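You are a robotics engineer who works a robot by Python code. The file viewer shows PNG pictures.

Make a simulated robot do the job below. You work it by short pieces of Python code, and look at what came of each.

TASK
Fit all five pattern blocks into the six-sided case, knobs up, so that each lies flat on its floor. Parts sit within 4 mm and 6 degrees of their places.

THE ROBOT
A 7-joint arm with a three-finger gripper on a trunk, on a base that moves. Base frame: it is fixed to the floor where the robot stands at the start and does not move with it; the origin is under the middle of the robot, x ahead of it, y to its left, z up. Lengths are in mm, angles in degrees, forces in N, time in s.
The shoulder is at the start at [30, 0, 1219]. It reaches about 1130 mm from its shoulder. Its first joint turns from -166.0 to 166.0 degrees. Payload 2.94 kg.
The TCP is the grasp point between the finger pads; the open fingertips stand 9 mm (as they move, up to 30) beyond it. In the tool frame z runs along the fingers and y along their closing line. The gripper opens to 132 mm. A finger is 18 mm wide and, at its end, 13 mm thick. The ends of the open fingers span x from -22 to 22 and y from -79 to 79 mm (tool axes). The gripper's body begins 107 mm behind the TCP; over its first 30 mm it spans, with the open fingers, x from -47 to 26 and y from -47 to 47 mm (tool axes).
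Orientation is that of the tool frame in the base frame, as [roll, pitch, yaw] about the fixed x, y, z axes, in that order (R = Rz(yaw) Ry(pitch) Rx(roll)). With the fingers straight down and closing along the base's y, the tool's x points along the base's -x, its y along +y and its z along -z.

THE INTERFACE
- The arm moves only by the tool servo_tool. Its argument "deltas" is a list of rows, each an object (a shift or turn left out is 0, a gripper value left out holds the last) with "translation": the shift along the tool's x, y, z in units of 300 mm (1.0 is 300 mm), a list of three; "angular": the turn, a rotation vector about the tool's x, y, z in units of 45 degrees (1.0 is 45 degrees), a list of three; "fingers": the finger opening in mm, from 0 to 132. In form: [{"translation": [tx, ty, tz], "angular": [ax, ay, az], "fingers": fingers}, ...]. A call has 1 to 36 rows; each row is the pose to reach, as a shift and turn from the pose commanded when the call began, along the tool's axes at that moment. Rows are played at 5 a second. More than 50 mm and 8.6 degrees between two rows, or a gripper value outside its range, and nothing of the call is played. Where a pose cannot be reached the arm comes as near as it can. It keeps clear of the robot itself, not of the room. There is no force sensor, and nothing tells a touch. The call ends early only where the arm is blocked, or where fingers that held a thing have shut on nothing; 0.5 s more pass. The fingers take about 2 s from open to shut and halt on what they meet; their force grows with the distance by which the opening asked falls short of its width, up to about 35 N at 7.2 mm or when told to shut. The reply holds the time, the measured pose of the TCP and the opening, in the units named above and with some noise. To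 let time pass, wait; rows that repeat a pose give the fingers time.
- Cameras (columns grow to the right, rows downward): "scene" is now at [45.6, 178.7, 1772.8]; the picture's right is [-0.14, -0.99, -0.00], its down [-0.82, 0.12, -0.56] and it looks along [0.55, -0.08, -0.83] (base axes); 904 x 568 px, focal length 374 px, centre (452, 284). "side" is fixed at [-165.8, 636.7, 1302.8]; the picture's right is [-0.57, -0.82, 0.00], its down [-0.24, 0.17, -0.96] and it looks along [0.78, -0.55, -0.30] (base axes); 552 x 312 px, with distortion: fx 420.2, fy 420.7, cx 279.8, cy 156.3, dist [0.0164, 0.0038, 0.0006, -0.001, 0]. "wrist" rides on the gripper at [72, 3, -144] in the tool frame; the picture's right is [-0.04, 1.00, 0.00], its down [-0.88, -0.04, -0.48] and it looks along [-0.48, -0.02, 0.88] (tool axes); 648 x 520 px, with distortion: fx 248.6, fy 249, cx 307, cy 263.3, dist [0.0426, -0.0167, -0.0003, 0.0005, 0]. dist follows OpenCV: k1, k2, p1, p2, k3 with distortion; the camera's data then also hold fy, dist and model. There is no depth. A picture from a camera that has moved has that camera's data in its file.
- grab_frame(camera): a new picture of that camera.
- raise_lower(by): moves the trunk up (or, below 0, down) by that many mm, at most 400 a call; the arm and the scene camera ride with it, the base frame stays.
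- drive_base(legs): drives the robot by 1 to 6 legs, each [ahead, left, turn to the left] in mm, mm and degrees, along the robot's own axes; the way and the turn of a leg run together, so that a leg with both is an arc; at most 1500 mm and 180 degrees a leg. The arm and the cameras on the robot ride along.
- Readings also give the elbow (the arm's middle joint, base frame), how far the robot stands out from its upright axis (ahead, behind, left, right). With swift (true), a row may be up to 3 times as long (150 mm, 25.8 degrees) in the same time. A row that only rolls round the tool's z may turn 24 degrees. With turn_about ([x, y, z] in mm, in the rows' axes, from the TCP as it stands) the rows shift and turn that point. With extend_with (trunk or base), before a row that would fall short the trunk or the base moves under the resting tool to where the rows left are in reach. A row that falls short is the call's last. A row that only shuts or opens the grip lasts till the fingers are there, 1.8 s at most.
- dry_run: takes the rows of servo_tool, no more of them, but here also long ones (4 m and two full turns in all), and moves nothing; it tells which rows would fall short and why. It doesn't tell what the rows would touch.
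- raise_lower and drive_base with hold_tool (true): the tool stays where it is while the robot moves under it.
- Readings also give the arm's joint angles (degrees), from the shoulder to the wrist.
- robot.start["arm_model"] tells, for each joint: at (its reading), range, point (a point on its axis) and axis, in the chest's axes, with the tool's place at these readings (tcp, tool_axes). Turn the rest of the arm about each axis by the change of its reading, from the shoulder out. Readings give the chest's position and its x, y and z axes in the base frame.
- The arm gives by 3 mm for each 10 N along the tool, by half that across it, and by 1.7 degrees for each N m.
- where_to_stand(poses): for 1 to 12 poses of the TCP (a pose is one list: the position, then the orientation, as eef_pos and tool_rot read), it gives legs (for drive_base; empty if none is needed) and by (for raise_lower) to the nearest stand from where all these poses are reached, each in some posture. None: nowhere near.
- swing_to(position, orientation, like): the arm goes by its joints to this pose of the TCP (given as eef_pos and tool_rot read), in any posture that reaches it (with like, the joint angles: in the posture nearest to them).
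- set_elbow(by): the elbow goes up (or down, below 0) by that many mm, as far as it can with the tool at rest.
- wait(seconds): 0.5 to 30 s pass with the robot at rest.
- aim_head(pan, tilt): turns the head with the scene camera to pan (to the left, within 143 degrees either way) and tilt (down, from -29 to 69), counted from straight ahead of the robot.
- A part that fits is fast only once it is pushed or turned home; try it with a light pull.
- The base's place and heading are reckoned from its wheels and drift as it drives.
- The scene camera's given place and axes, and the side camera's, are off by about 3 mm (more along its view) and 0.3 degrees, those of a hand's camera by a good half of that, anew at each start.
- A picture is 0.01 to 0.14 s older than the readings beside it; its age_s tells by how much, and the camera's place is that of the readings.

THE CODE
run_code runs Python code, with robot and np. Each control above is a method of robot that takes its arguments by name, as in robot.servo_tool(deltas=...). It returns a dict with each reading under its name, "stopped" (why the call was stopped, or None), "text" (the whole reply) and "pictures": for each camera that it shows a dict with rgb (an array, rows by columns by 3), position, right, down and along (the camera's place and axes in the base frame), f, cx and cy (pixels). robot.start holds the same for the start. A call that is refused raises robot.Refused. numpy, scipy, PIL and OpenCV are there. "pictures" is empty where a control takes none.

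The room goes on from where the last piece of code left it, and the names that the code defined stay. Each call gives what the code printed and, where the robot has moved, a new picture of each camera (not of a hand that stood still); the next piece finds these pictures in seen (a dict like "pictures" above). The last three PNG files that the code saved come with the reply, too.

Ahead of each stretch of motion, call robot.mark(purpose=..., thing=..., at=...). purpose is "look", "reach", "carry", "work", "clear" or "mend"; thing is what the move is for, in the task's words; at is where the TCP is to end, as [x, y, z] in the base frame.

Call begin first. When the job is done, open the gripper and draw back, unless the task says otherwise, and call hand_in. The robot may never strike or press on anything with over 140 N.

Request:
begin()

```text
The code runs in /workdir/runs/start0.
t: 0.0
eef_pos: [414.6, -276.4, 1159.8]
tool_rot: [-180.0, -0.2, 180.0]
width: 131.9
joint angles: [35.9, -4.8, 28.7, 101.5, 0.1, 54.5, -35.9]
elbow: [118.2, -62.3, 1629.4]
trunk travel left (down, up): [-283.0, 257.0]
robot x, y, heading: [-1.0, 0.4, -0.0]
stands out: [480.0, 270.0, 272.0, 365.0]
chest position: [2.8, -0.5, 1224.2]
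chest axes: [[1.0, 0.0, -0.0029], [0.0, 1.0, 0.0008], [0.0029, -0.0008, 1.0]]
head pan, tilt: [-8.1, 55.9]
at 0 s; pictures: scene, wrist, side
```

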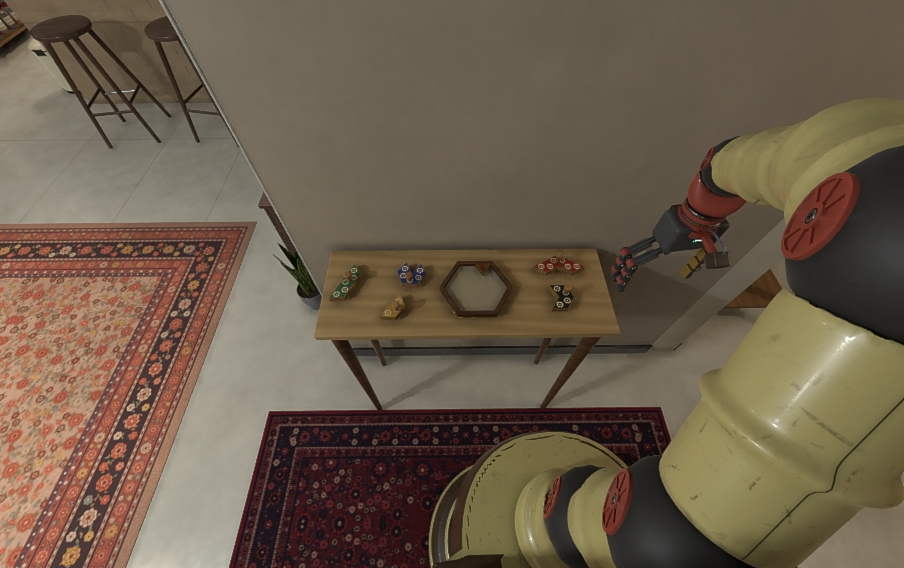

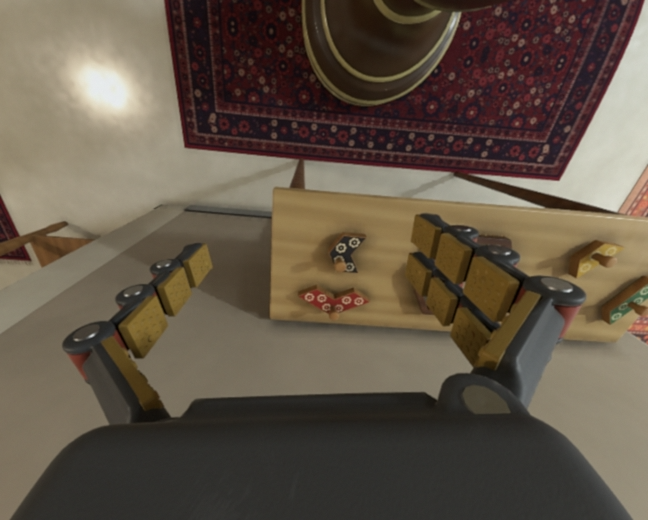

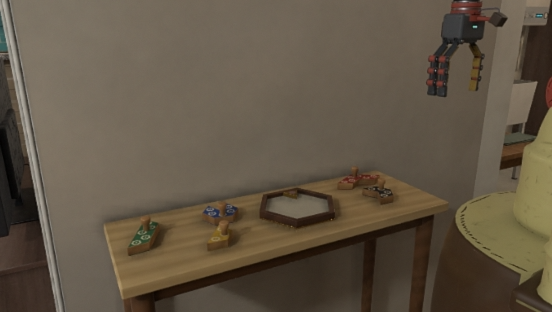

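```python
from PIL import Image
import cv2, json
S=robot.start
print(S.keys())
for k,v in S.items():
    if k not in('pictures',): print(k, v)
P=S['pictures']
for c in P: print(c,{k:v for k,v in P[c].items() if k!='rgb'})
def crop(p,box,s,name):
    im=Image.fromarray(p['rgb'].astype(np.uint8)).crop(box)
    im=im.resize((im.width*s,im.height*s),Image.BICUBIC); im.save(name)
crop(P['scene'],(310,235,630,345),5,'a.png')
crop(P['side'],(100,150,450,300),4,'b.png')
crop(P['wrist'],(260,180,648,350),4,'c.png')
```

```text
dict_keys(['stopped', 'text', 't', 'eef_pos', 'tool_rot', 'width', 'joint angles', 'elbow', 'trunk travel left (down, up)', 'robot x, y, heading', 'stands out', 'chest position', 'chest axes', 'head pan, tilt', 'pictures', 'arm_model'])
stopped None
text t: 0.0
eef_pos: [414.6, -276.4, 1159.8]
tool_rot: [-180.0, -0.2, 180.0]
width: 131.9
joint angles: [35.9, -4.8, 28.7, 101.5, 0.1, 54.5, -35.9]
elbow: [118.2, -62.3, 1629.4]
trunk travel left (down, up): [-283.0, 257.0]
robot x, y, heading: [-1.0, 0.4, -0.0]
stands out: [480.0, 270.0, 272.0, 365.0]
chest position: [2.8, -0.5, 1224.2]
chest axes: [[1.0, 0.0, -0.0029], [0.0, 1.0, 0.0008], [0.0029, -0.0008, 1.0]]
head pan, tilt: [-8.1, 55.9]
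t 0.0
eef_pos [414.6, -276.4, 1159.8]
tool_rot [-180.0, -0.2, 180.0]
width 131.9
joint angles [35.9, -4.8, 28.7, 101.5, 0.1, 54.5, -35.9]
elbow [118.2, -62.3, 1629.4]
trunk travel left (down, up) [-283.0, 257.0]
robot x, y, heading [-1.0, 0.4, -0.0]
stands out [480.0, 270.0, 272.0, 365.0]
chest position [2.8, -0.5, 1224.2]
chest axes [[1.0, 0.0, -0.0029], [0.0, 1.0, 0.0008], [0.0029, -0.0008, 1.0]]
head pan, tilt [-8.1, 55.9]
arm_model {'at': [35.86, -4.84, 28.7, 101.5, 0.07, 54.54, -35.9], 'range': [[-164.0, 164.0], [-84.0, 118.0], [-26.0, 95.0], [2.0, 147.0], [-164.0, 164.0], [-115.0, 115.0], [-172.0, 172.0]], 'point': [[27.0, 0.8, -181.8], [26.5, 0.9, -3.9], [10.5, 12.1, 218.9], [114.1, -63.0, 406.9], [221.1, -140.2, 364.7], [407.0, -274.4, 202.9], [407.3, -274.5, 132.9]], 'axis': [[0.0029, -0.0008, -1.0], [0.5859, 0.8104, 0.0011], [0.5859, 0.8104, 0.0011], [0.5859, 0.8104, 0.0011], [0.6625, -0.4782, -0.5766], [0.5864, 0.81, 0.0021], [0.0047, -0.0008, -1.0]], 'slides': [False, False, False, False, False, False, False], 'tcp': [408.3, -274.7, -65.1], 'tool_axes': [[-1.0, 0.0001, -0.0047], [0.0001, 1.0, -0.0008], [0.0047, -0.0008, -1.0]]}
scene {'position': array([  45.6,  178.7, 1772.8]), 'right': array([-1.402e-01, -9.901e-01, -3.000e-04]), 'down': array([-0.8215,  0.1165, -0.5582]), 'along': array([ 0.5527, -0.078 , -0.8297]), 'f': 374.0, 'cx': 452.0, 'cy': 284.0, 'age_s': 0.118}
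wrist {'position': array([ 340.6, -274.2, 1304. ]), 'right': array([0.0443, 0.9991, 0.0011]), 'down': array([ 0.879 , -0.0395,  0.4751]), 'along': array([ 0.4747, -0.0201, -0.88  ]), 'f': 248.6, 'cx': 307.0, 'cy': 263.3, 'fy': 249.0, 'dist': array([ 0.0426, -0.0167, -0.0003,  0.0005,  0.    ]), 'model': 'radial', 'age_s': 0.137}
side {'position': array([-165.8,  636.7, 1302.8]), 'right': array([-0.5743, -0.8186,  0.    ]), 'down': array([-0.2419,  0.1697, -0.9554]), 'along': array([ 0.7821, -0.5487, -0.2955]), 'f': 420.2, 'cx': 279.8, 'cy': 156.3, 'fy': 420.7, 'dist': array([ 0.0164,  0.0038,  0.0006, -0.001 ,  0.    ]), 'model': 'radial', 'age_s': 0.113}
at 0 s; pictures: a.png, b.png, c.png
```

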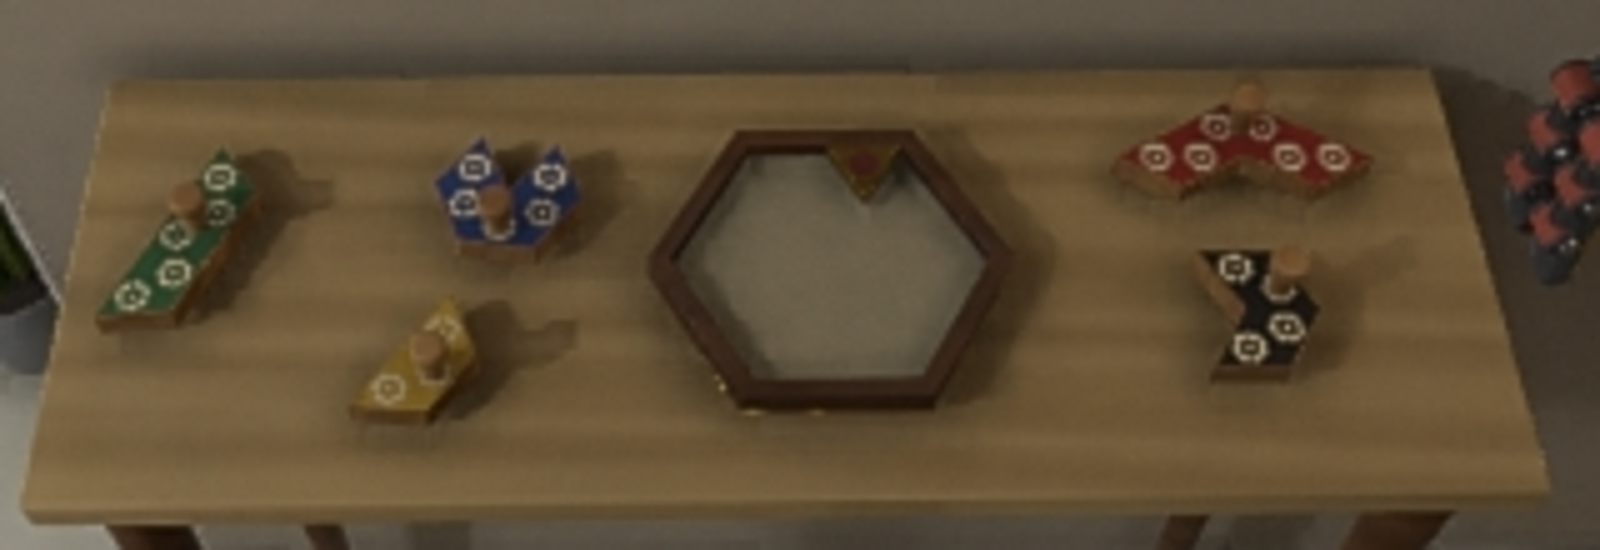

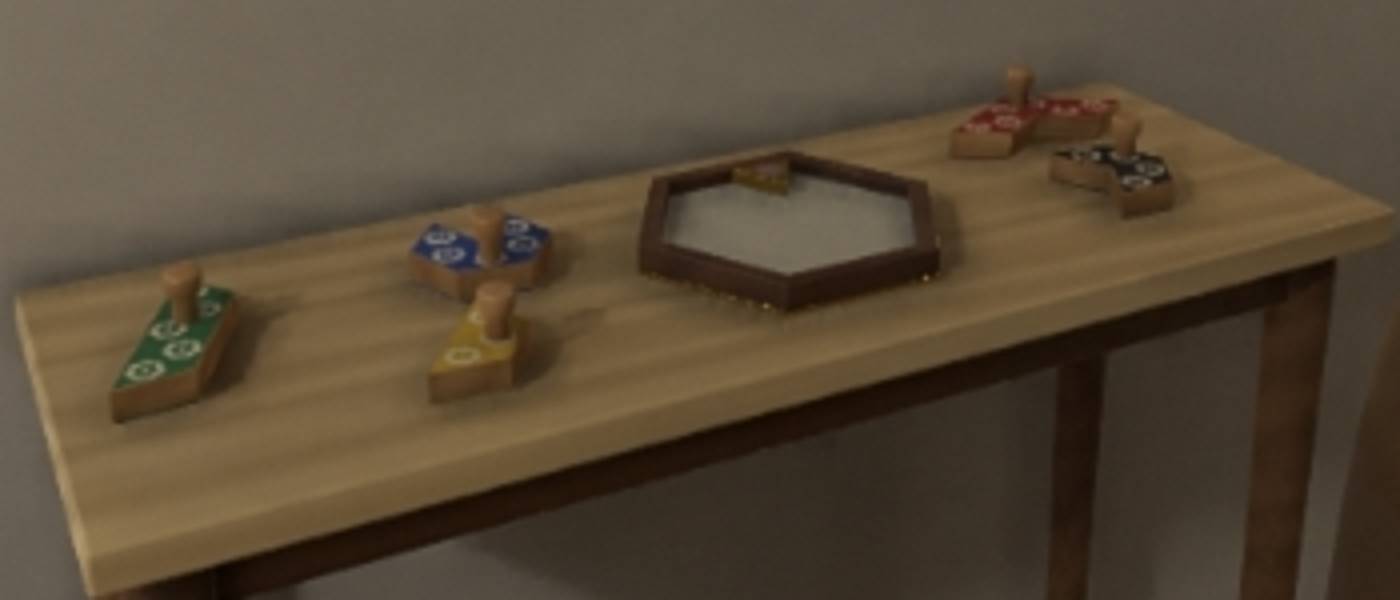

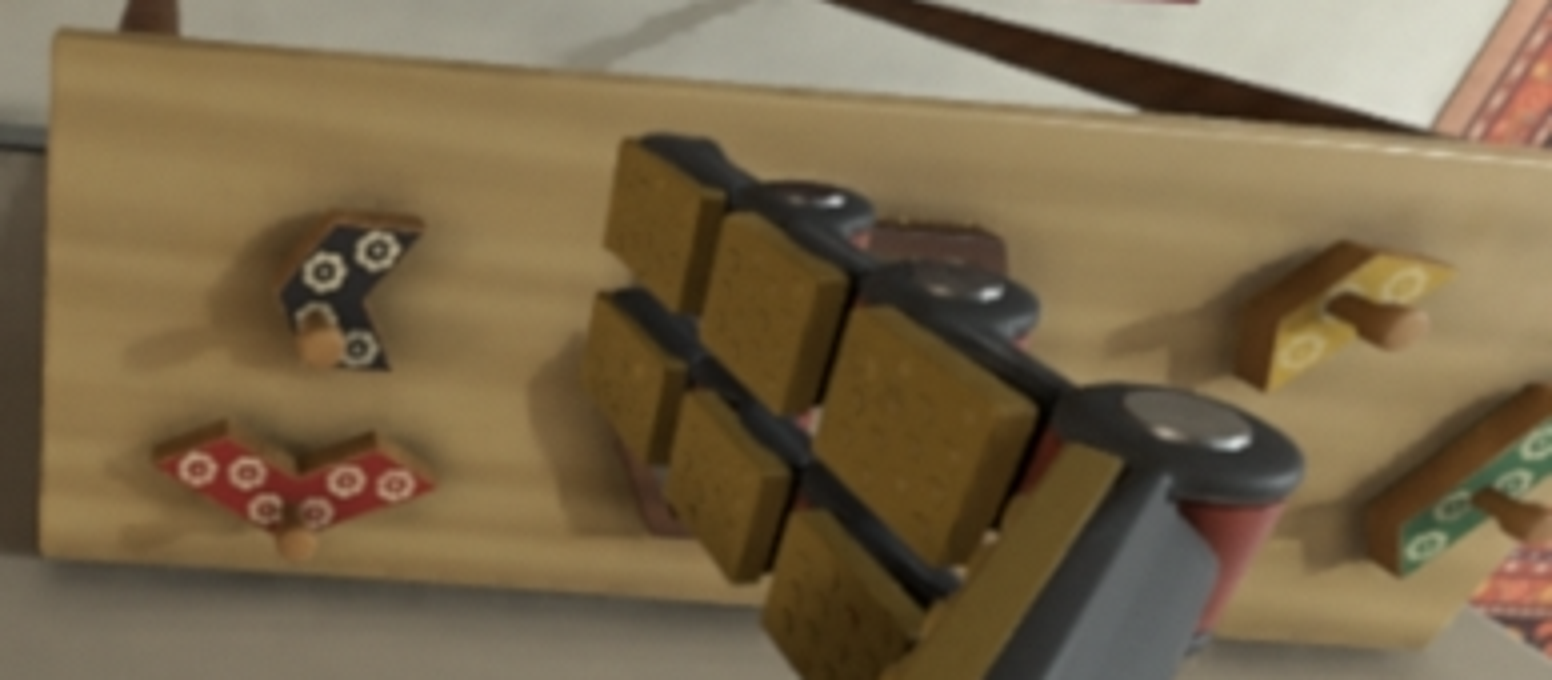

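```python
from scipy.spatial.transform import Rotation as Rot
from scipy.optimize import least_squares
def camR(p): return np.array([p['right'],p['down'],p['along']])
def orth(M):
    u,s,v=np.linalg.svd(M); return u@v
def Kd(p):
    return np.array([[p['f'],0,p['cx']],[0,p.get('fy',p['f']),p['cy']],[0,0,1.]]), np.array(p.get('dist',np.zeros(5)),float)
def proj(p,X):
    X=np.asarray(X,float); sh=X.shape[:-1]
    c=(X.reshape(-1,3)-p['position'])@orth(camR(p)).T
    x=c[:,0]/c[:,2]; y=c[:,1]/c[:,2]
    K,d=Kd(p); r2=x*x+y*y
    rad=1+d[0]*r2+d[1]*r2**2+d[4]*r2**3
    xd=x*rad+2*d[2]*x*y+d[3]*(r2+2*x*x); yd=y*rad+d[2]*(r2+2*y*y)+2*d[3]*x*y
    return np.stack([K[0,0]*xd+K[0,2],K[1,1]*yd+K[1,2]],-1).reshape(*sh,2)
def ray(p,uv):
    K,d=Kd(p)
    n=cv2.undistortPoints(np.array(uv,float).reshape(-1,1,2),K,d).reshape(-1,2)
    v=np.c_[n,np.ones(len(n))]@orth(camR(p))
    return v/np.linalg.norm(v,axis=1)[:,None]
def onz(p,uv,z):
    v=ray(p,uv); t=(z-p['position'][2])/v[:,2]
    return p['position']+v*t[:,None]
def tri(obs):
    A=np.zeros((3,3)); b=np.zeros(3)
    for p,uv in obs:
        v=ray(p,uv)[0]; M=np.eye(3)-np.outer(v,v); A+=M; b+=M@p['position']
    X=np.linalg.solve(A,b)
    return X,[np.round(proj(p,X)-uv,1) for p,uv in obs]
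def avg(cam,n=6):
    fr=[robot.grab_frame(camera=cam) for i in range(n)]
    ps=[f['pictures'][cam] for f in fr]
    p=dict(ps[-1])
    for k in('rgb','position','right','down','along'): p[k]=np.mean([np.array(q[k],float) for q in ps],0)
    if 'eef_pos' in fr[-1]:
        p['eef']=np.mean([f['eef_pos'] for f in fr],0)
        p['R']=Rot.from_euler('xyz',[f['tool_rot'] for f in fr],degrees=True).mean().as_matrix()
        p['width']=np.mean([f['width'] for f in fr])
    p['t']=fr[-1].get('t')
    return p
r=robot.grab_frame(camera='scene'); print(r.keys()); print(r['text'])
A0={c:avg(c,8) for c in('scene','side','wrist')}
print([ (c,A0[c]['t'],A0[c]['position']) for c in A0])
sc=lambda x,y:np.array([310+x/5-.5,235+y/5-.5]); si=lambda x,y:np.array([100+x/4-.5,150+y/4-.5]); wr=lambda x,y:np.array([260+x/4-.5,180+y/4-.5])
s_,i_,w_=A0['scene'],A0['side'],A0['wrist']
print('table FR',tri([(s_,sc(1550,490)),(i_,si(1400,210)),(w_,wr(58,35))]))
print('table BR',tri([(s_,sc(1430,68)),(i_,si(1103,82)),(w_,wr(42,555))]))
print('table FL',tri([(s_,sc(20,505)),(i_,si(90,565))]))
print('table BL',tri([(s_,sc(112,80)),(i_,si(17,298))]))
print('red knob',tri([(s_,sc(1249,94)),(i_,si(1020,70)),(w_,wr(295,545))]))
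print('black knob',tri([(s_,sc(1292,261)),(i_,si(1127,118)),(w_,wr(320,348))]))
print('yel knob',tri([(s_,sc(427,346)),(i_,si(494,288)),(w_,wr(1408,327))]))
print('blue knob',tri([(s_,sc(495,200)),(i_,si(486,212))]))
print('green knob',tri([(s_,sc(183,197)),(i_,si(181,272))]))
print('yel flower',tri([(s_,sc(388,388)),(i_,si(461,356)),(w_,wr(1406,283))]))
print('black flower',tri([(s_,sc(1249,347)),(w_,wr(377,250))]))
print('red flower',tri([(s_,sc(1156,157)),(w_,wr(395,484))]))
crop(s_,(420,245,530,330),12,'a.png')
crop(i_,(245,160,405,240),9,'b.png')
```

```text
dict_keys(['stopped', 'text', 'taken', 'pictures'])
taken
[('scene', None, array([  45.6,  178.7, 1772.8])), ('side', None, array([-165.8,  636.7, 1302.8])), ('wrist', None, array([ 340.6, -274.2, 1304. ]))]
table FR (array([ 432.17970238, -337.50914492,  851.71138204]), [array([0.4, 1.6]), array([-1.4, -0.7]), array([-0.6,  0.5])])
table BR (array([ 731.66062399, -379.11792001,  847.9335862 ]), [array([-0.1,  0.6]), array([-0.1, -0.1]), array([-0.2,  0.7])])
table FL (array([551.02915189, 491.07727071, 837.6326239 ]), [array([0.7, 0.4]), array([-1.1, -0.5])])
table BL (array([846.52732966, 451.89833281, 841.64275225]), [array([0.3, 0.2]), array([-0.4, -0.2])])
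red knob (array([ 687.71421284, -234.85292871,  899.14703305]), [array([0.2, 1.1]), array([-0.5, -0.3]), array([-0.3,  0.9])])
black knob (array([ 570.7387659 , -223.42611087,  898.28811098]), [array([0.1, 0.8]), array([-0.2, -0.2]), array([-0.2,  0.8])])
yel knob (array([581.63570318, 260.97483168, 900.37325906]), [array([-0.6,  1. ]), array([ 0.5, -0.4]), array([-0.8,  1.4])])
blue knob (array([679.17973393, 215.86291784, 897.67733616]), [array([-0.2, -0.1]), array([0.2, 0.1])])
green knob (array([705.73384621, 392.22552915, 897.0682058 ]), [array([0.2, 0.1]), array([-0.3, -0.1])])
yel flower (array([574.88841943, 286.22840109, 871.04419195]), [array([-0.5,  1.3]), array([ 0.2, -0.7]), array([-1. ,  1.3])])
black flower (array([ 533.90809995, -193.76207001,  873.11449655]), [array([0.2, 0.7]), array([0.2, 1.1])])
red flower (array([ 671.27961627, -178.25151104,  871.6741021 ]), [array([0. , 0.6]), array([-0. ,  0.8])])
at 0 s; pictures: a.png, b.png
```

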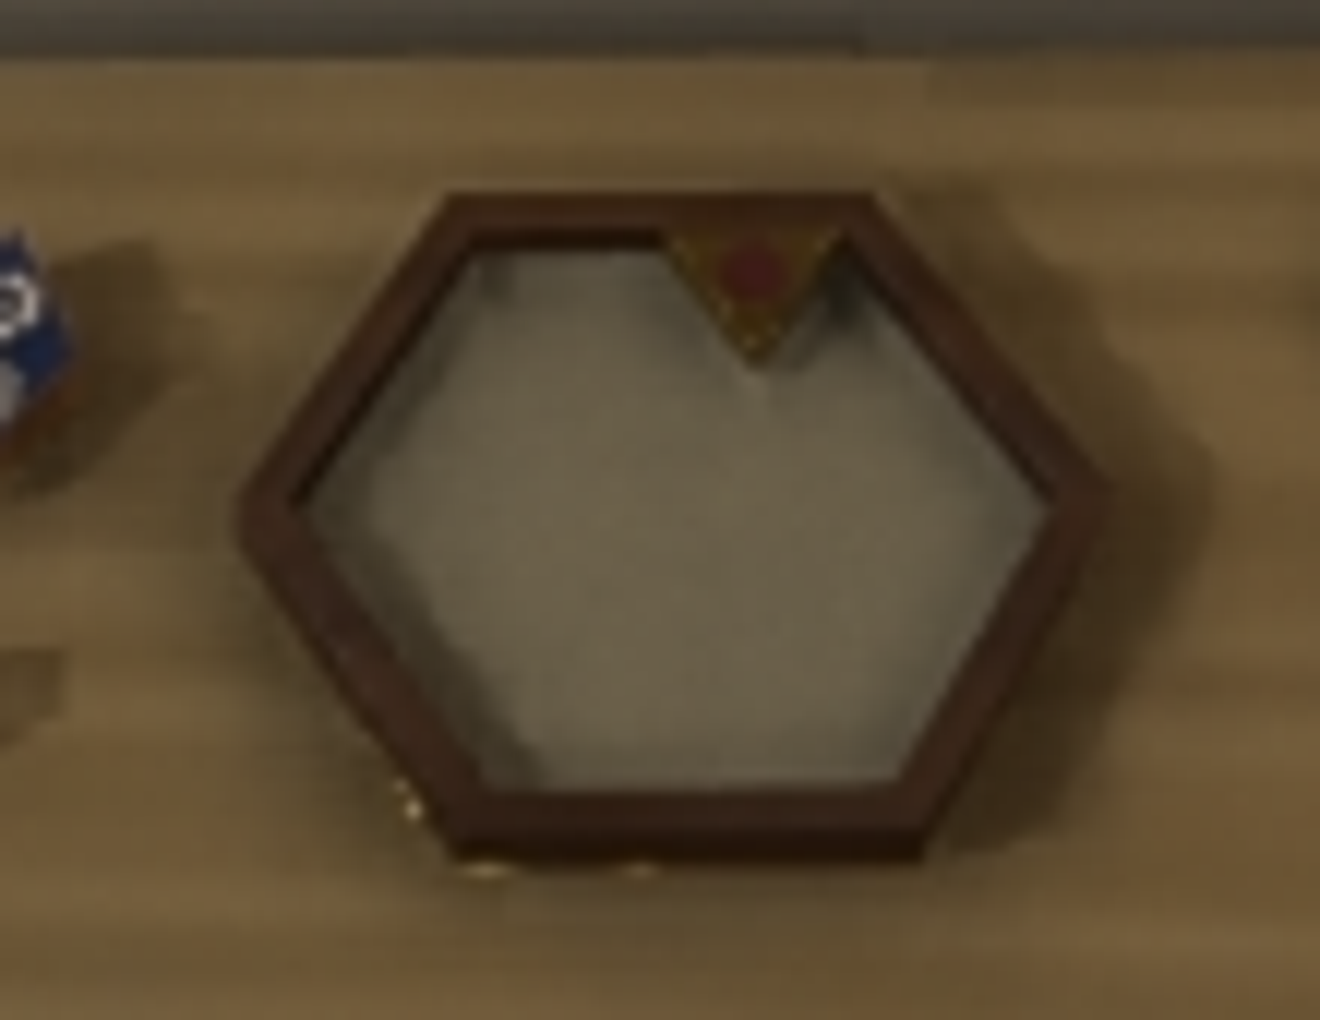

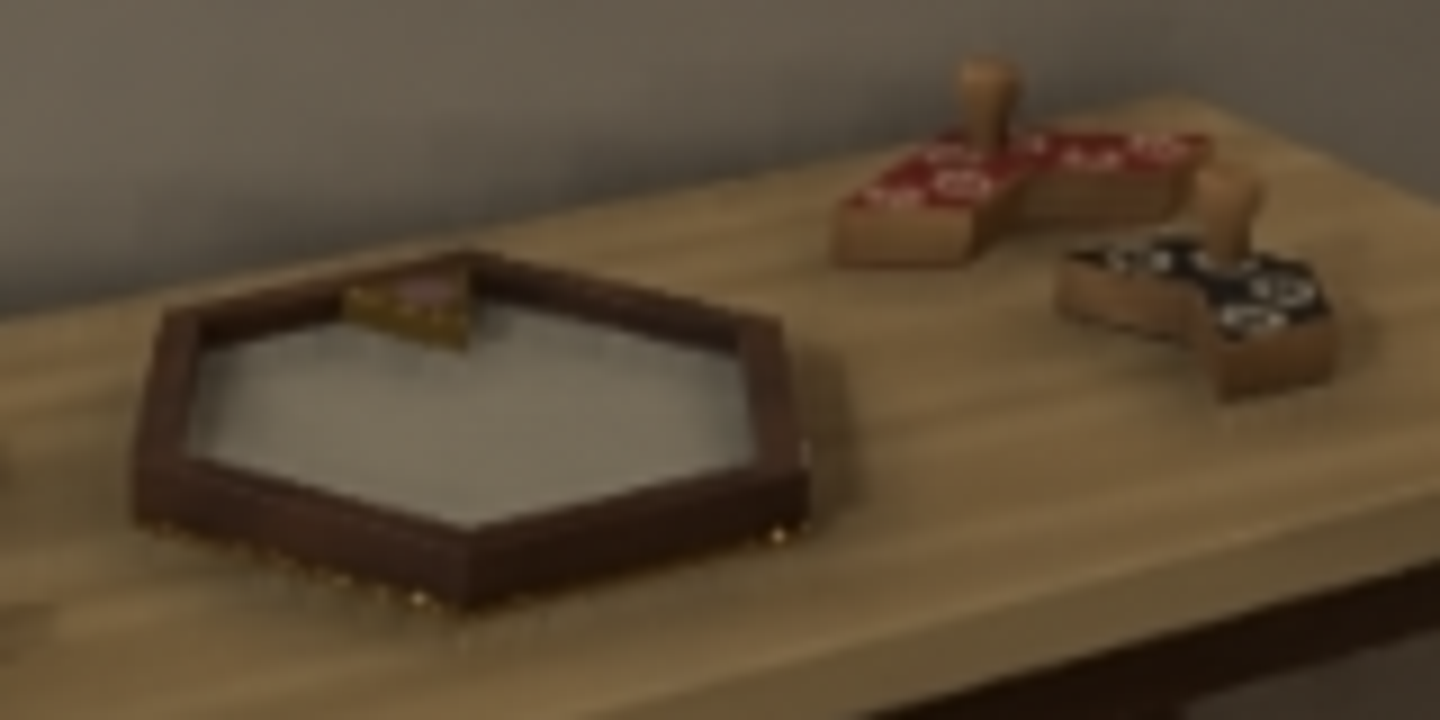

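```python
def rect(p,z,x0,x1,y0,y1,s=2,grid=50,gain=1.3):
    xs=x1-(np.arange(int((x1-x0)*s))+.0)/s; ys=y1-(np.arange(int((y1-y0)*s))+.0)/s
    X=np.stack(np.broadcast_arrays(xs[:,None],ys[None,:],z),-1)
    uv=proj(p,X).astype(np.float32)
    im=np.clip(gain*cv2.remap(p['rgb'].astype(np.float32),uv[...,0],uv[...,1],cv2.INTER_CUBIC),0,255).astype(np.uint8)
    if grid:
        for x in np.arange(np.ceil(x0/grid)*grid,x1,grid):
            cv2.putText(im,str(int(x)),(0,int((x1-x)*s)),0,.45,(0,255,255),1)
            for y in np.arange(np.ceil(y0/grid)*grid,y1,grid):
                cv2.drawMarker(im,(int((y1-y)*s),int((x1-x)*s)),(0,255,255),cv2.MARKER_CROSS,6,1)
        for y in np.arange(np.ceil(y0/grid)*grid,y1,grid): cv2.putText(im,str(int(y)),(int((y1-y)*s),12),0,.45,(0,255,255),1)
    return im
Image.fromarray(rect(s_,868,420,820,-350,480)).save('a.png')
Image.fromarray(rect(w_,868,420,820,-350,480)).save('b.png')
Image.fromarray(rect(i_,868,420,820,-350,480)).save('c.png')
```

```text
at 0 s; pictures: a.png, b.png, c.png
```

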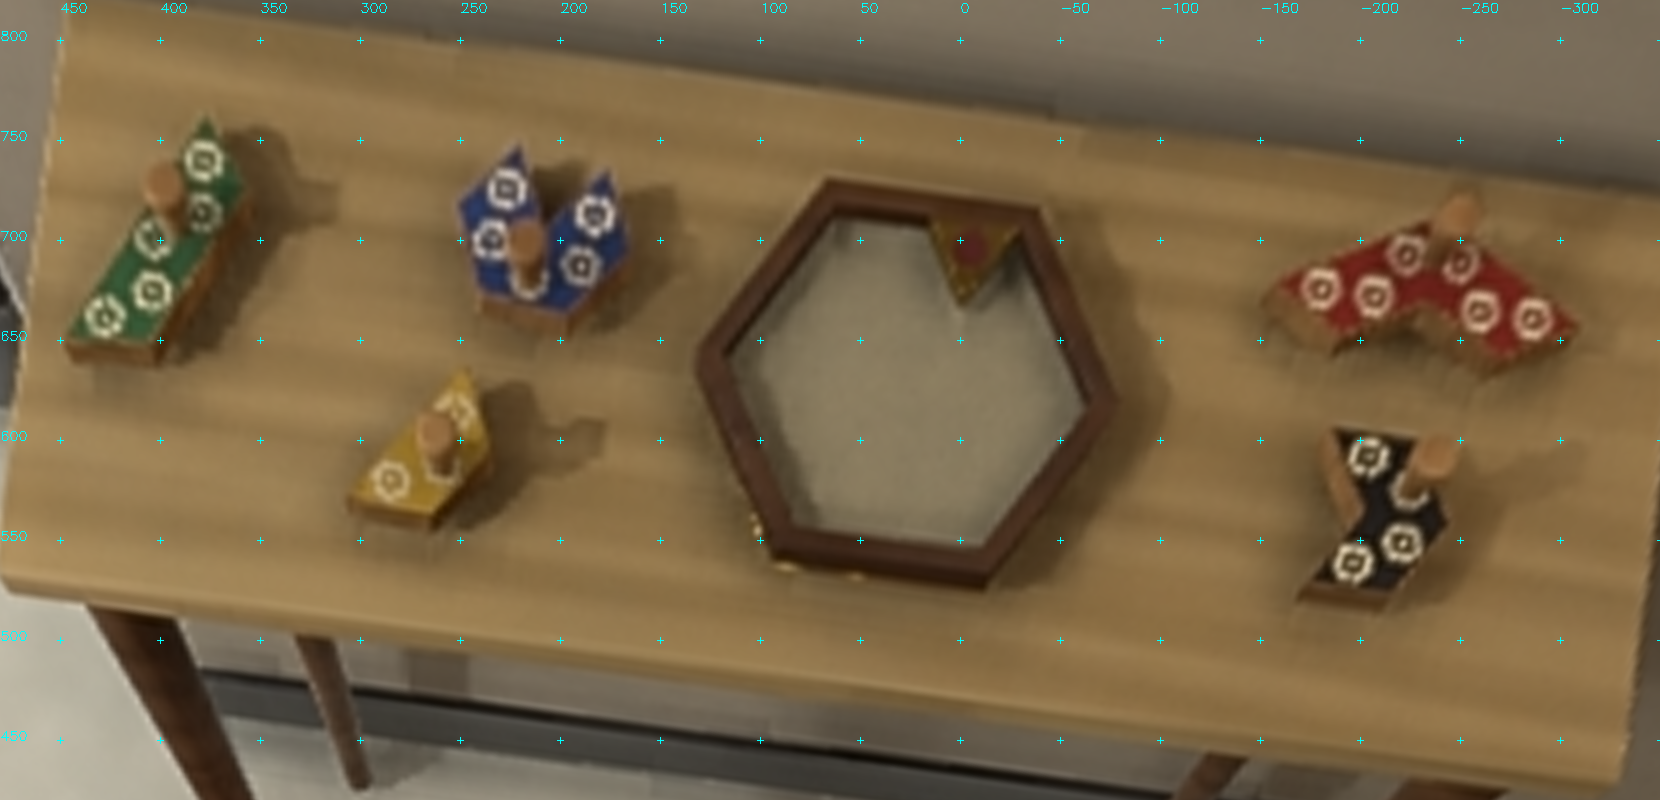

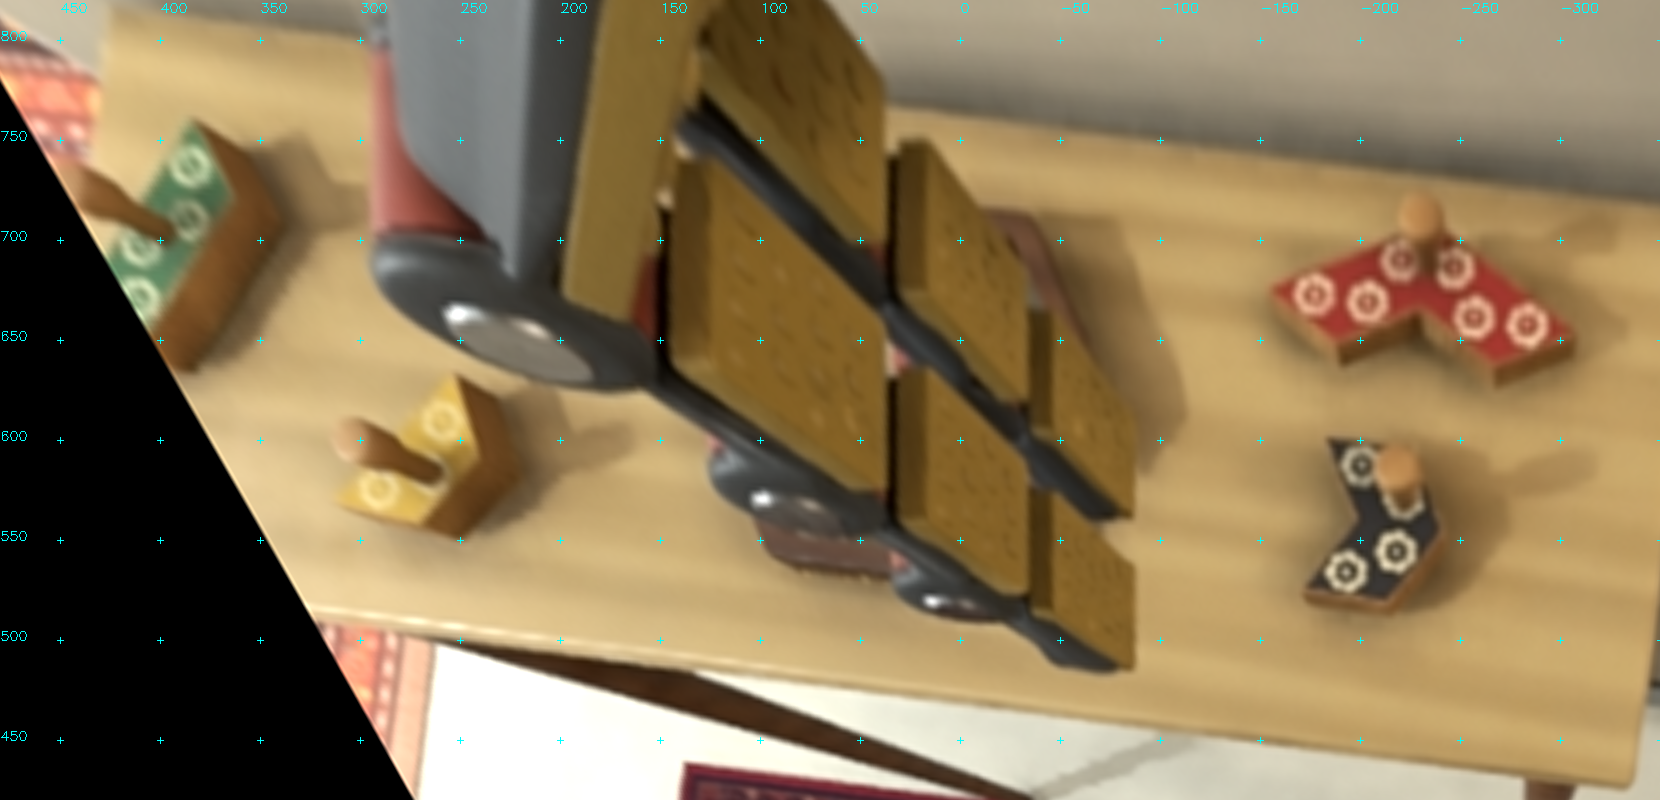

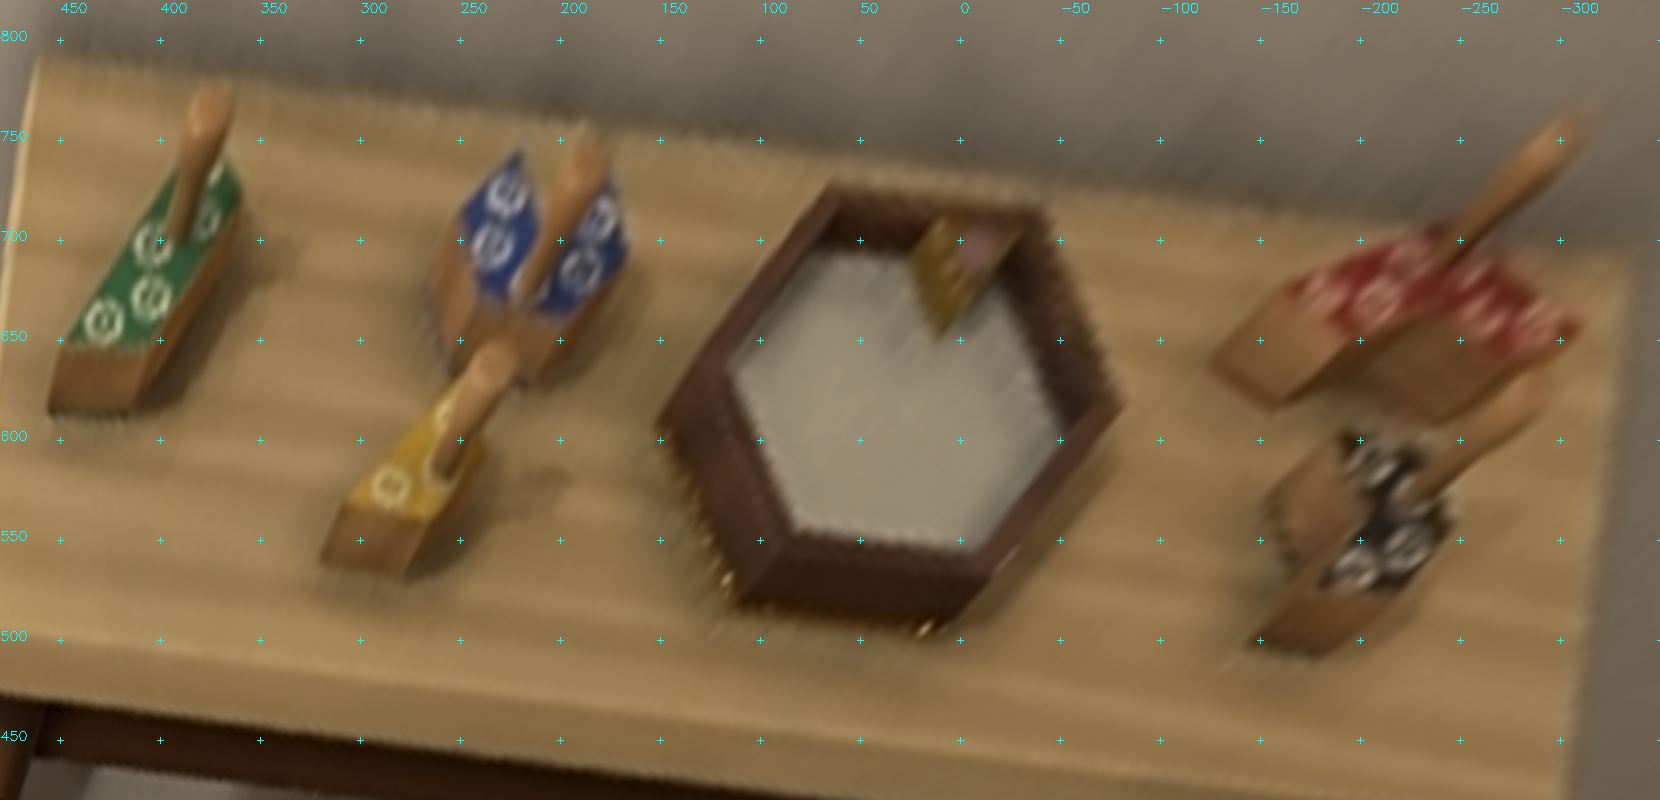

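```python
import itertools
def R2(a): a=np.radians(a); return np.array([[np.cos(a),-np.sin(a)],[np.sin(a),np.cos(a)]])
px=lambda u,v:np.array([820-v/2,480-u/2])
FL={'green':[px(204,161),px(202,214),px(153,239),px(152,292),px(105,317)],
'blue':[px(507,189),px(491,240),px(528,279),px(580,267),px(595,215)],
'yellow':[px(456,413),px(442,464),px(391,480)],
'red':[px(1321,289),px(1374,297),px(1407,255),px(1460,263),px(1479,311),px(1532,319)],
'black':[px(1368,457),px(1410,490),px(1402,543),px(1353,563)]}
e1=np.array([1,0.]); e2=np.array([.5,3**.5/2])
cells=[]
for i in range(-5,6):
    for j in range(-5,6):
        o=i*e1+j*e2
        cells.append(np.array([o,o+e1,o+e2])); cells.append(np.array([o+e1,o+e1+e2,o+e2]))
cells=np.array(cells); cc=cells.mean(1)
def kabsch(a,b):
    a0=a-a.mean(0); b0=b-b.mean(0)
    z=np.sum((b0[:,0]+1j*b0[:,1])*np.conj(a0[:,0]+1j*a0[:,1]))/np.sum(a0**2)
    return np.degrees(np.angle(z)),abs(z)
B={}
for n,f in FL.items():
    f=np.array(f); d=f[1]-f[0]; a=np.degrees(np.arctan2(d[1],d[0]))-30
    loc=(f-f[0])@R2(a)/46+(e1+e2)/3
    idx=[np.argmin(np.linalg.norm(cc-l,axis=1)) for l in loc]
    T=cells[idx]; T=T-T.mean((0,1))
    a,s=kabsch(T.mean(1),f)
    B[n]=dict(T=T,c=f.mean(0),a=a)
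    print(n,f.mean(0),a,s,np.abs(T.mean(1)@R2(a).T*s+f.mean(0)-f).max())
CC=np.array([629.,27.]); CA=24.2; L=46.
hexi=[i for i in range(len(cells)) if np.linalg.norm(cells[i],axis=1).max()<2.01]
fx=(px(972,246)-CC)@R2(CA)/L; fi=min(hexi,key=lambda i:np.linalg.norm(cc[i]-fx)); print(fx,cc[fi])
free=[i for i in hexi if i!=fi]
pl={}
for n in B:
    pl[n]=[]
    for k in range(6):
        c=B[n]['T'].mean(1)@R2(60*k).T
        for i in free:
            t=cc[i]-c[0]; d=np.linalg.norm((c+t)[:,None]-cc[free][None],axis=2)
            if d.min(1).max()<1e-3: pl[n].append((k,t,frozenset(d.argmin(1))))
sols=[]
def rec(ns,used,cur):
    if not ns: sols.append(dict(cur)); return
    for k,t,s in pl[ns[0]]:
        if not s&used: rec(ns[1:],used|s,cur+[(ns[0],(k,t))])
rec(list(B),frozenset(),[])
wrap=lambda a:(a+180)%360-180
COL={'green':(0,200,0),'blue':(60,90,255),'yellow':(255,220,0),'red':(255,0,0),'black':(20,20,20)}
ims=[]
for s in sols:
    print({n:(round(wrap(CA+60*k-B[n]['a'])),np.round(CC+R2(CA)@t*L)) for n,(k,t) in s.items()})
    im=rect(s_,868,510,750,-90,150)
    for n,(k,t) in s.items():
        for T in B[n]['T']:
            W=CC+(T@R2(60*k).T+t)@R2(CA).T*L
            cv2.fillPoly(im,[np.int32(np.c_[(150-W[:,1])*2,(750-W[:,0])*2])],COL[n])
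    ims.append(im)
Image.fromarray(np.hstack(ims)).save('a.png')
```

```text
green [697.7 398.4] 147.59140938438136 46.233119112473204 0.5929499041547501
blue [701.  209.9] 133.32997462759727 46.290756829931006 0.21753709957681622
yellow [593.83333333 265.16666667] 135.93676063007524 46.417428076781775 0.37916512459878504
red [ 675.5        -234.41666667] -128.09192740469467 46.05375692885886 0.3419387289949327
black [ 563.375 -211.625] -158.1534320463731 46.274944654568294 0.18224622129531554
[ 1.05427626 -1.26032022] [ 1.         -1.15470054]
{'green': (-123, array([605.,  80.])), 'blue': (-169, array([634.,  26.])), 'yellow': (-112, array([580.,  24.])), 'red': (-88, array([624., -26.])), 'black': (122, array([681.,  51.]))}
at 0 s; pictures: a.png
```

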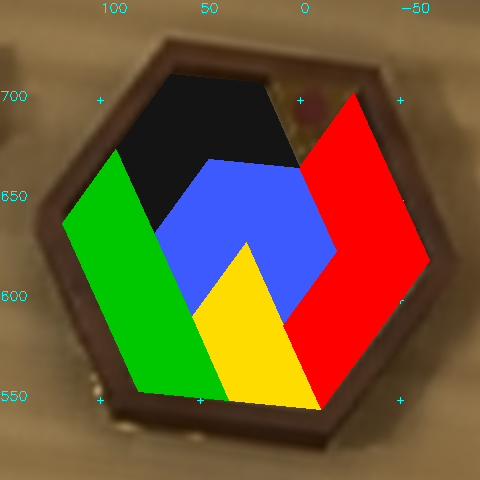

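```python
SOL=sols[0]
crop(s_,(330,325,700,375),4,'a.png')
crop(i_,(410,0,530,110),8,'b.png')
crop(s_,(600,130,770,300),6,'c.png')
nrm=np.array([np.cos(np.radians(-7.85)),np.sin(np.radians(-7.85))])
for uv in [(400,355.5),(500,354.5),(620,353)]:
    X=onz(s_,uv,0)[0]; print(X,X[:2]@nrm)
for uv in [(195,211),(265,218)]:
    X=onz(w_,uv,0)[0]; print(X,X[:2]@nrm)
print('table back',np.array([731.7,-379])@nrm,np.array([846.5,452])@nrm,'red knob',np.array([688,-235])@nrm)
```

```text
[831.59050798 333.80913107   0.        ] 778.2060092430934
[ 765.86179175 -168.51819533    0.        ] 781.701157019931
[ 6.88285098e+02 -7.73949916e+02 -2.27373675e-13] 787.5413640659326
[ 702.76289677 -884.12138239    0.        ] 816.930722841696
[ 755.8299223  -518.87109414    0.        ] 819.6145338221803
table back 776.6071227226066 776.8332628167661 red knob 713.6490981339666
at 0 s; pictures: a.png, b.png, c.png
```

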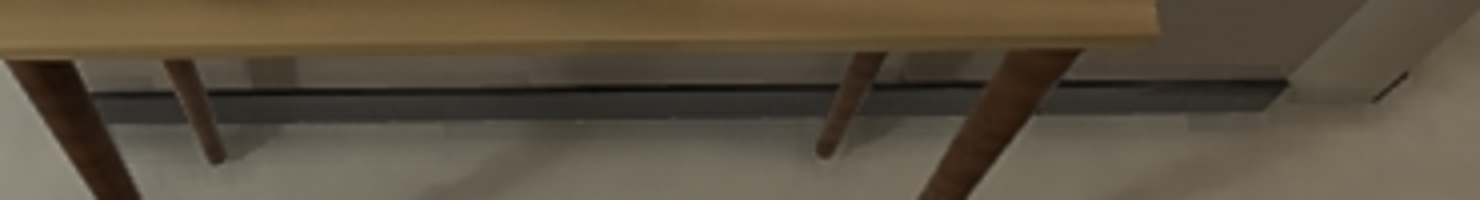

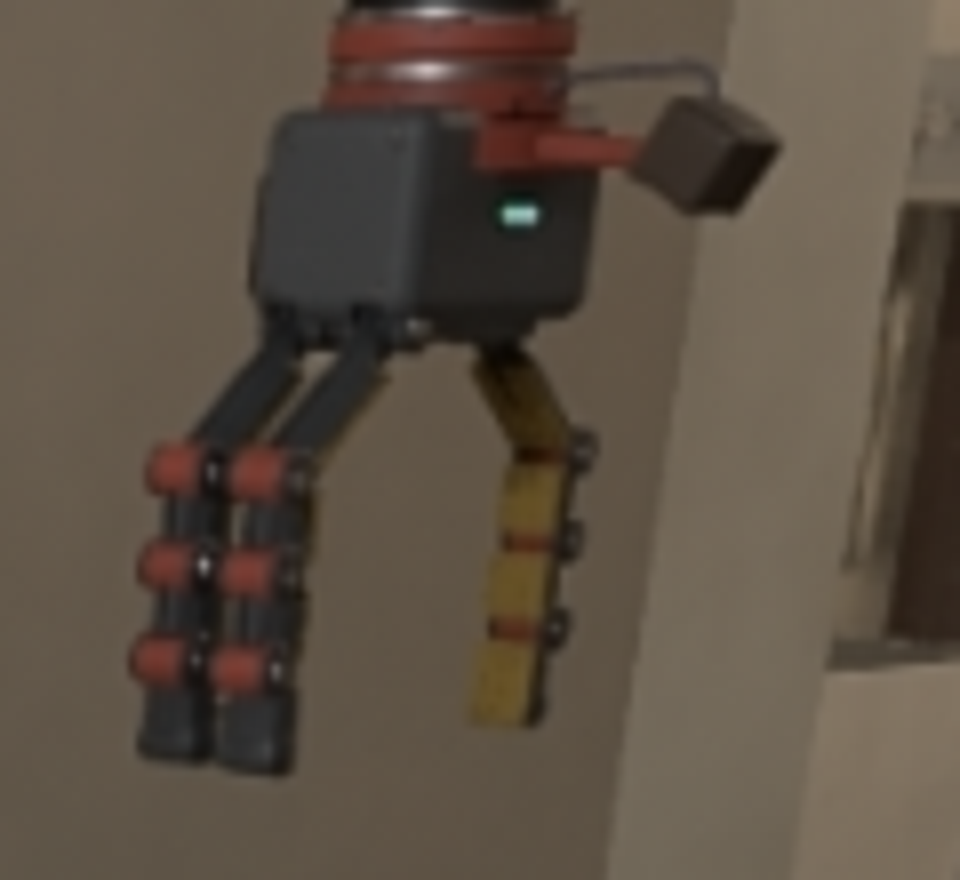

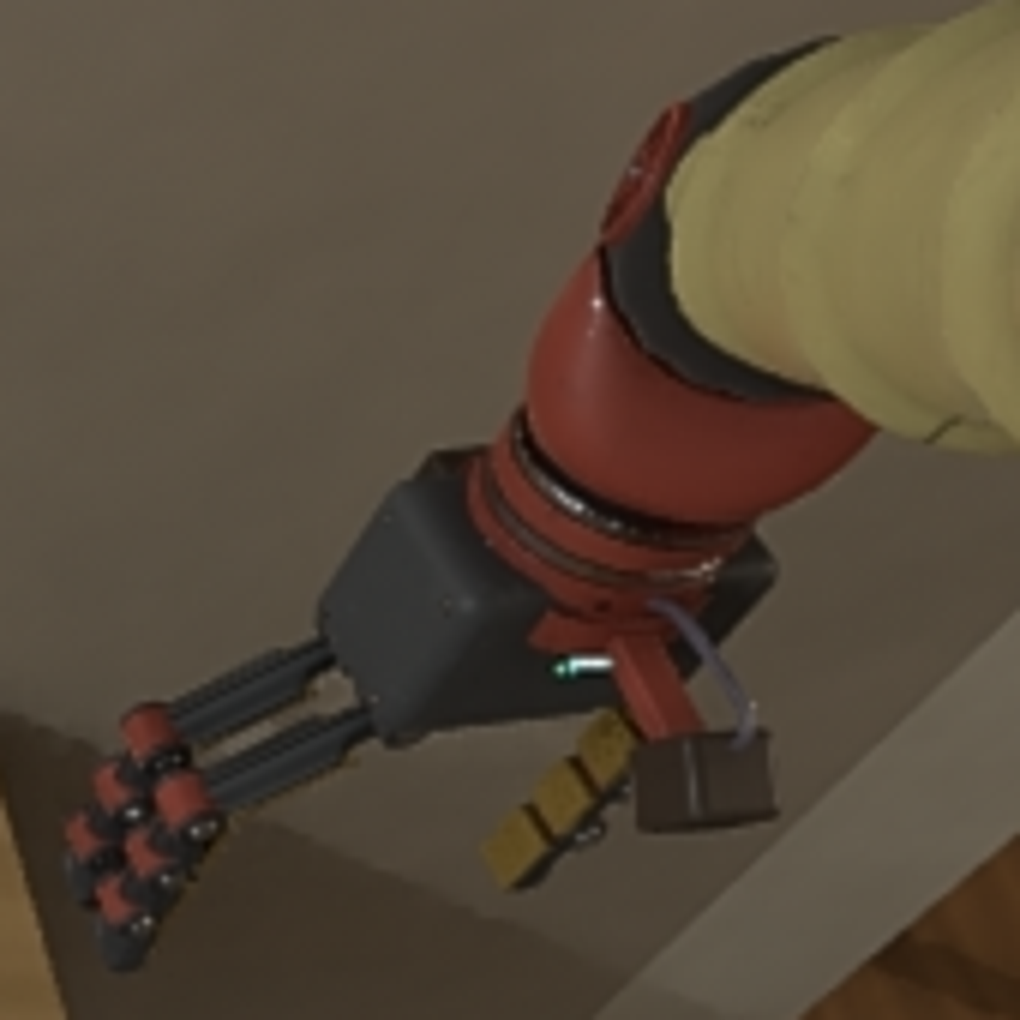

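```python
def Rpsi(psi): return Rot.from_euler('xyz',[180,0,180+psi],degrees=True).as_matrix()
def Rread(r): return Rot.from_euler('xyz',r['tool_rot'],degrees=True).as_matrix()
CMD=dict(p=np.array(S['eef_pos']),R=Rread(S),psi=0.,w=132.)
LOG=[]
def mkrows(poses):
    rows=[]
    for p,R,w in poses:
        row=dict(translation=(CMD['R'].T@(p-CMD['p'])/300).tolist(),angular=(Rot.from_matrix(CMD['R'].T@R).as_rotvec(degrees=True)/45).tolist())
        if w is not None: row['fingers']=float(w)
        rows.append(row)
    return rows
def plan(wps,v=40,va=8.0,sm=2):
    # wps: list of [x,y,z,psi]; corners rounded, eased start/stop
    Q=np.array([[*CMD['p'],CMD['psi']]]+[list(w) for w in wps],float)
    for _ in range(sm):
        if len(Q)<3: break
        N=[Q[0]]
        for i in range(1,len(Q)-1):
            for j in(i-1,i+1):
                d=Q[j]-Q[i]; N.append(Q[i]+d*min(.3,30/max(np.linalg.norm(d[:3]),1e-6)))
        Q=np.array(N+[Q[-1]])
    d=np.diff(Q,axis=0); c=np.maximum(np.linalg.norm(d[:,:3],axis=1)/v,np.abs(d[:,3])/va); s=np.r_[0,np.cumsum(c)]
    n=1
    while True:
        k=np.arange(n); w=np.minimum(1,np.minimum(k+1,n-k)/3.)
        if w.sum()>=s[-1]: break
        n+=1
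    u=np.cumsum(w)/w.sum()*s[-1]
    return np.stack([np.interp(u,s,Q[:,j]) for j in range(4)],1)
def go(wps,w=None,v=40,va=8.0,dry=False,tilt=None,wat=0):
    global last
    Q=plan(wps,v,va)
    t0=Rot.from_matrix(CMD['R']@Rpsi(CMD['psi']).T).as_rotvec(); t1=np.zeros(3) if tilt is None else np.radians(tilt)
    poses=[(q[:3],Rot.from_rotvec(t0+(t1-t0)*(i+1)/len(Q)).as_matrix()@Rpsi(q[3]),w if i>=wat else None) for i,q in enumerate(Q)]
    rows=mkrows(poses)
    if dry: print(len(rows),robot.dry_run(deltas=rows)['text']); return
    r=robot.servo_tool(deltas=rows)
    CMD.update(p=poses[-1][0].copy(),R=poses[-1][1],psi=Q[-1,3])
    if w is not None: CMD['w']=w
    last=r; LOG.append((dict(CMD),{k:v for k,v in r.items() if k!='pictures'}))
    print(len(rows),'rows; cmd',np.round(Q[-1],1),'stopped',r['stopped']); print(r['text'])
    return r
def grip(w,n=1):
    global last
    r=robot.servo_tool(deltas=[dict(fingers=float(w))]*n); CMD['w']=w; last=r
    LOG.append((dict(CMD),{k:v for k,v in r.items() if k!='pictures'}))
    print('stopped',r['stopped'],r['eef_pos'],r['tool_rot'],r['width']); return r
V={}
def snap(name,n=6):
    d={c:avg(c,n) for c in('wrist','scene','side')}
    d['r']={k:v for k,v in last.items() if k!='pictures'}; d['cmd']=dict(CMD); V[name]=d; return d
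V['start']=dict(A0,r={k:v for k,v in S.items() if k!='pictures'},cmd=dict(CMD))
go([[670,-234,1030,10],[678,-234,985,10]],w=50,dry=True)
robot.mark(purpose='reach',thing='red pattern block',at=[678,-234,985])
r=go([[670,-234,1030,10],[678,-234,985,10]],w=50)
d=snap('red_above')
Image.fromarray(rect(d['wrist'],868,480,760,-330,150,3)).save('a.png')
crop(d['side'],(290,60,420,220),6,'b.png')
```

```text
11 every row is in reach
11 rows; cmd [ 678. -234.  985.   10.] stopped None
t: 3.5
eef_pos: [678.5, -234.4, 986.7]
tool_rot: [-180.0, 0.0, -169.9]
width: 49.5
joint angles: [19.9, 33.1, 26.7, 69.5, 0.1, 50.3, -30.1]
elbow: [344.5, -113.1, 1484.7]
joints allow a turn about the tool's z of: [200.0, -140.0]
trunk travel left (down, up): [-283.0, 257.0]
robot x, y, heading: [-1.0, 0.4, -0.0]
stands out: [740.0, 270.0, 271.0, 290.0]
chest position: [6.7, -0.8, 1223.6]
chest axes: [[1.0, 0.0, -0.0057], [0.0, 1.0, 0.0009], [0.0057, -0.0009, 1.0]]
head pan, tilt: [-8.1, 55.9]
at 3 s; pictures: scene, wrist, side, a.png, b.png
```

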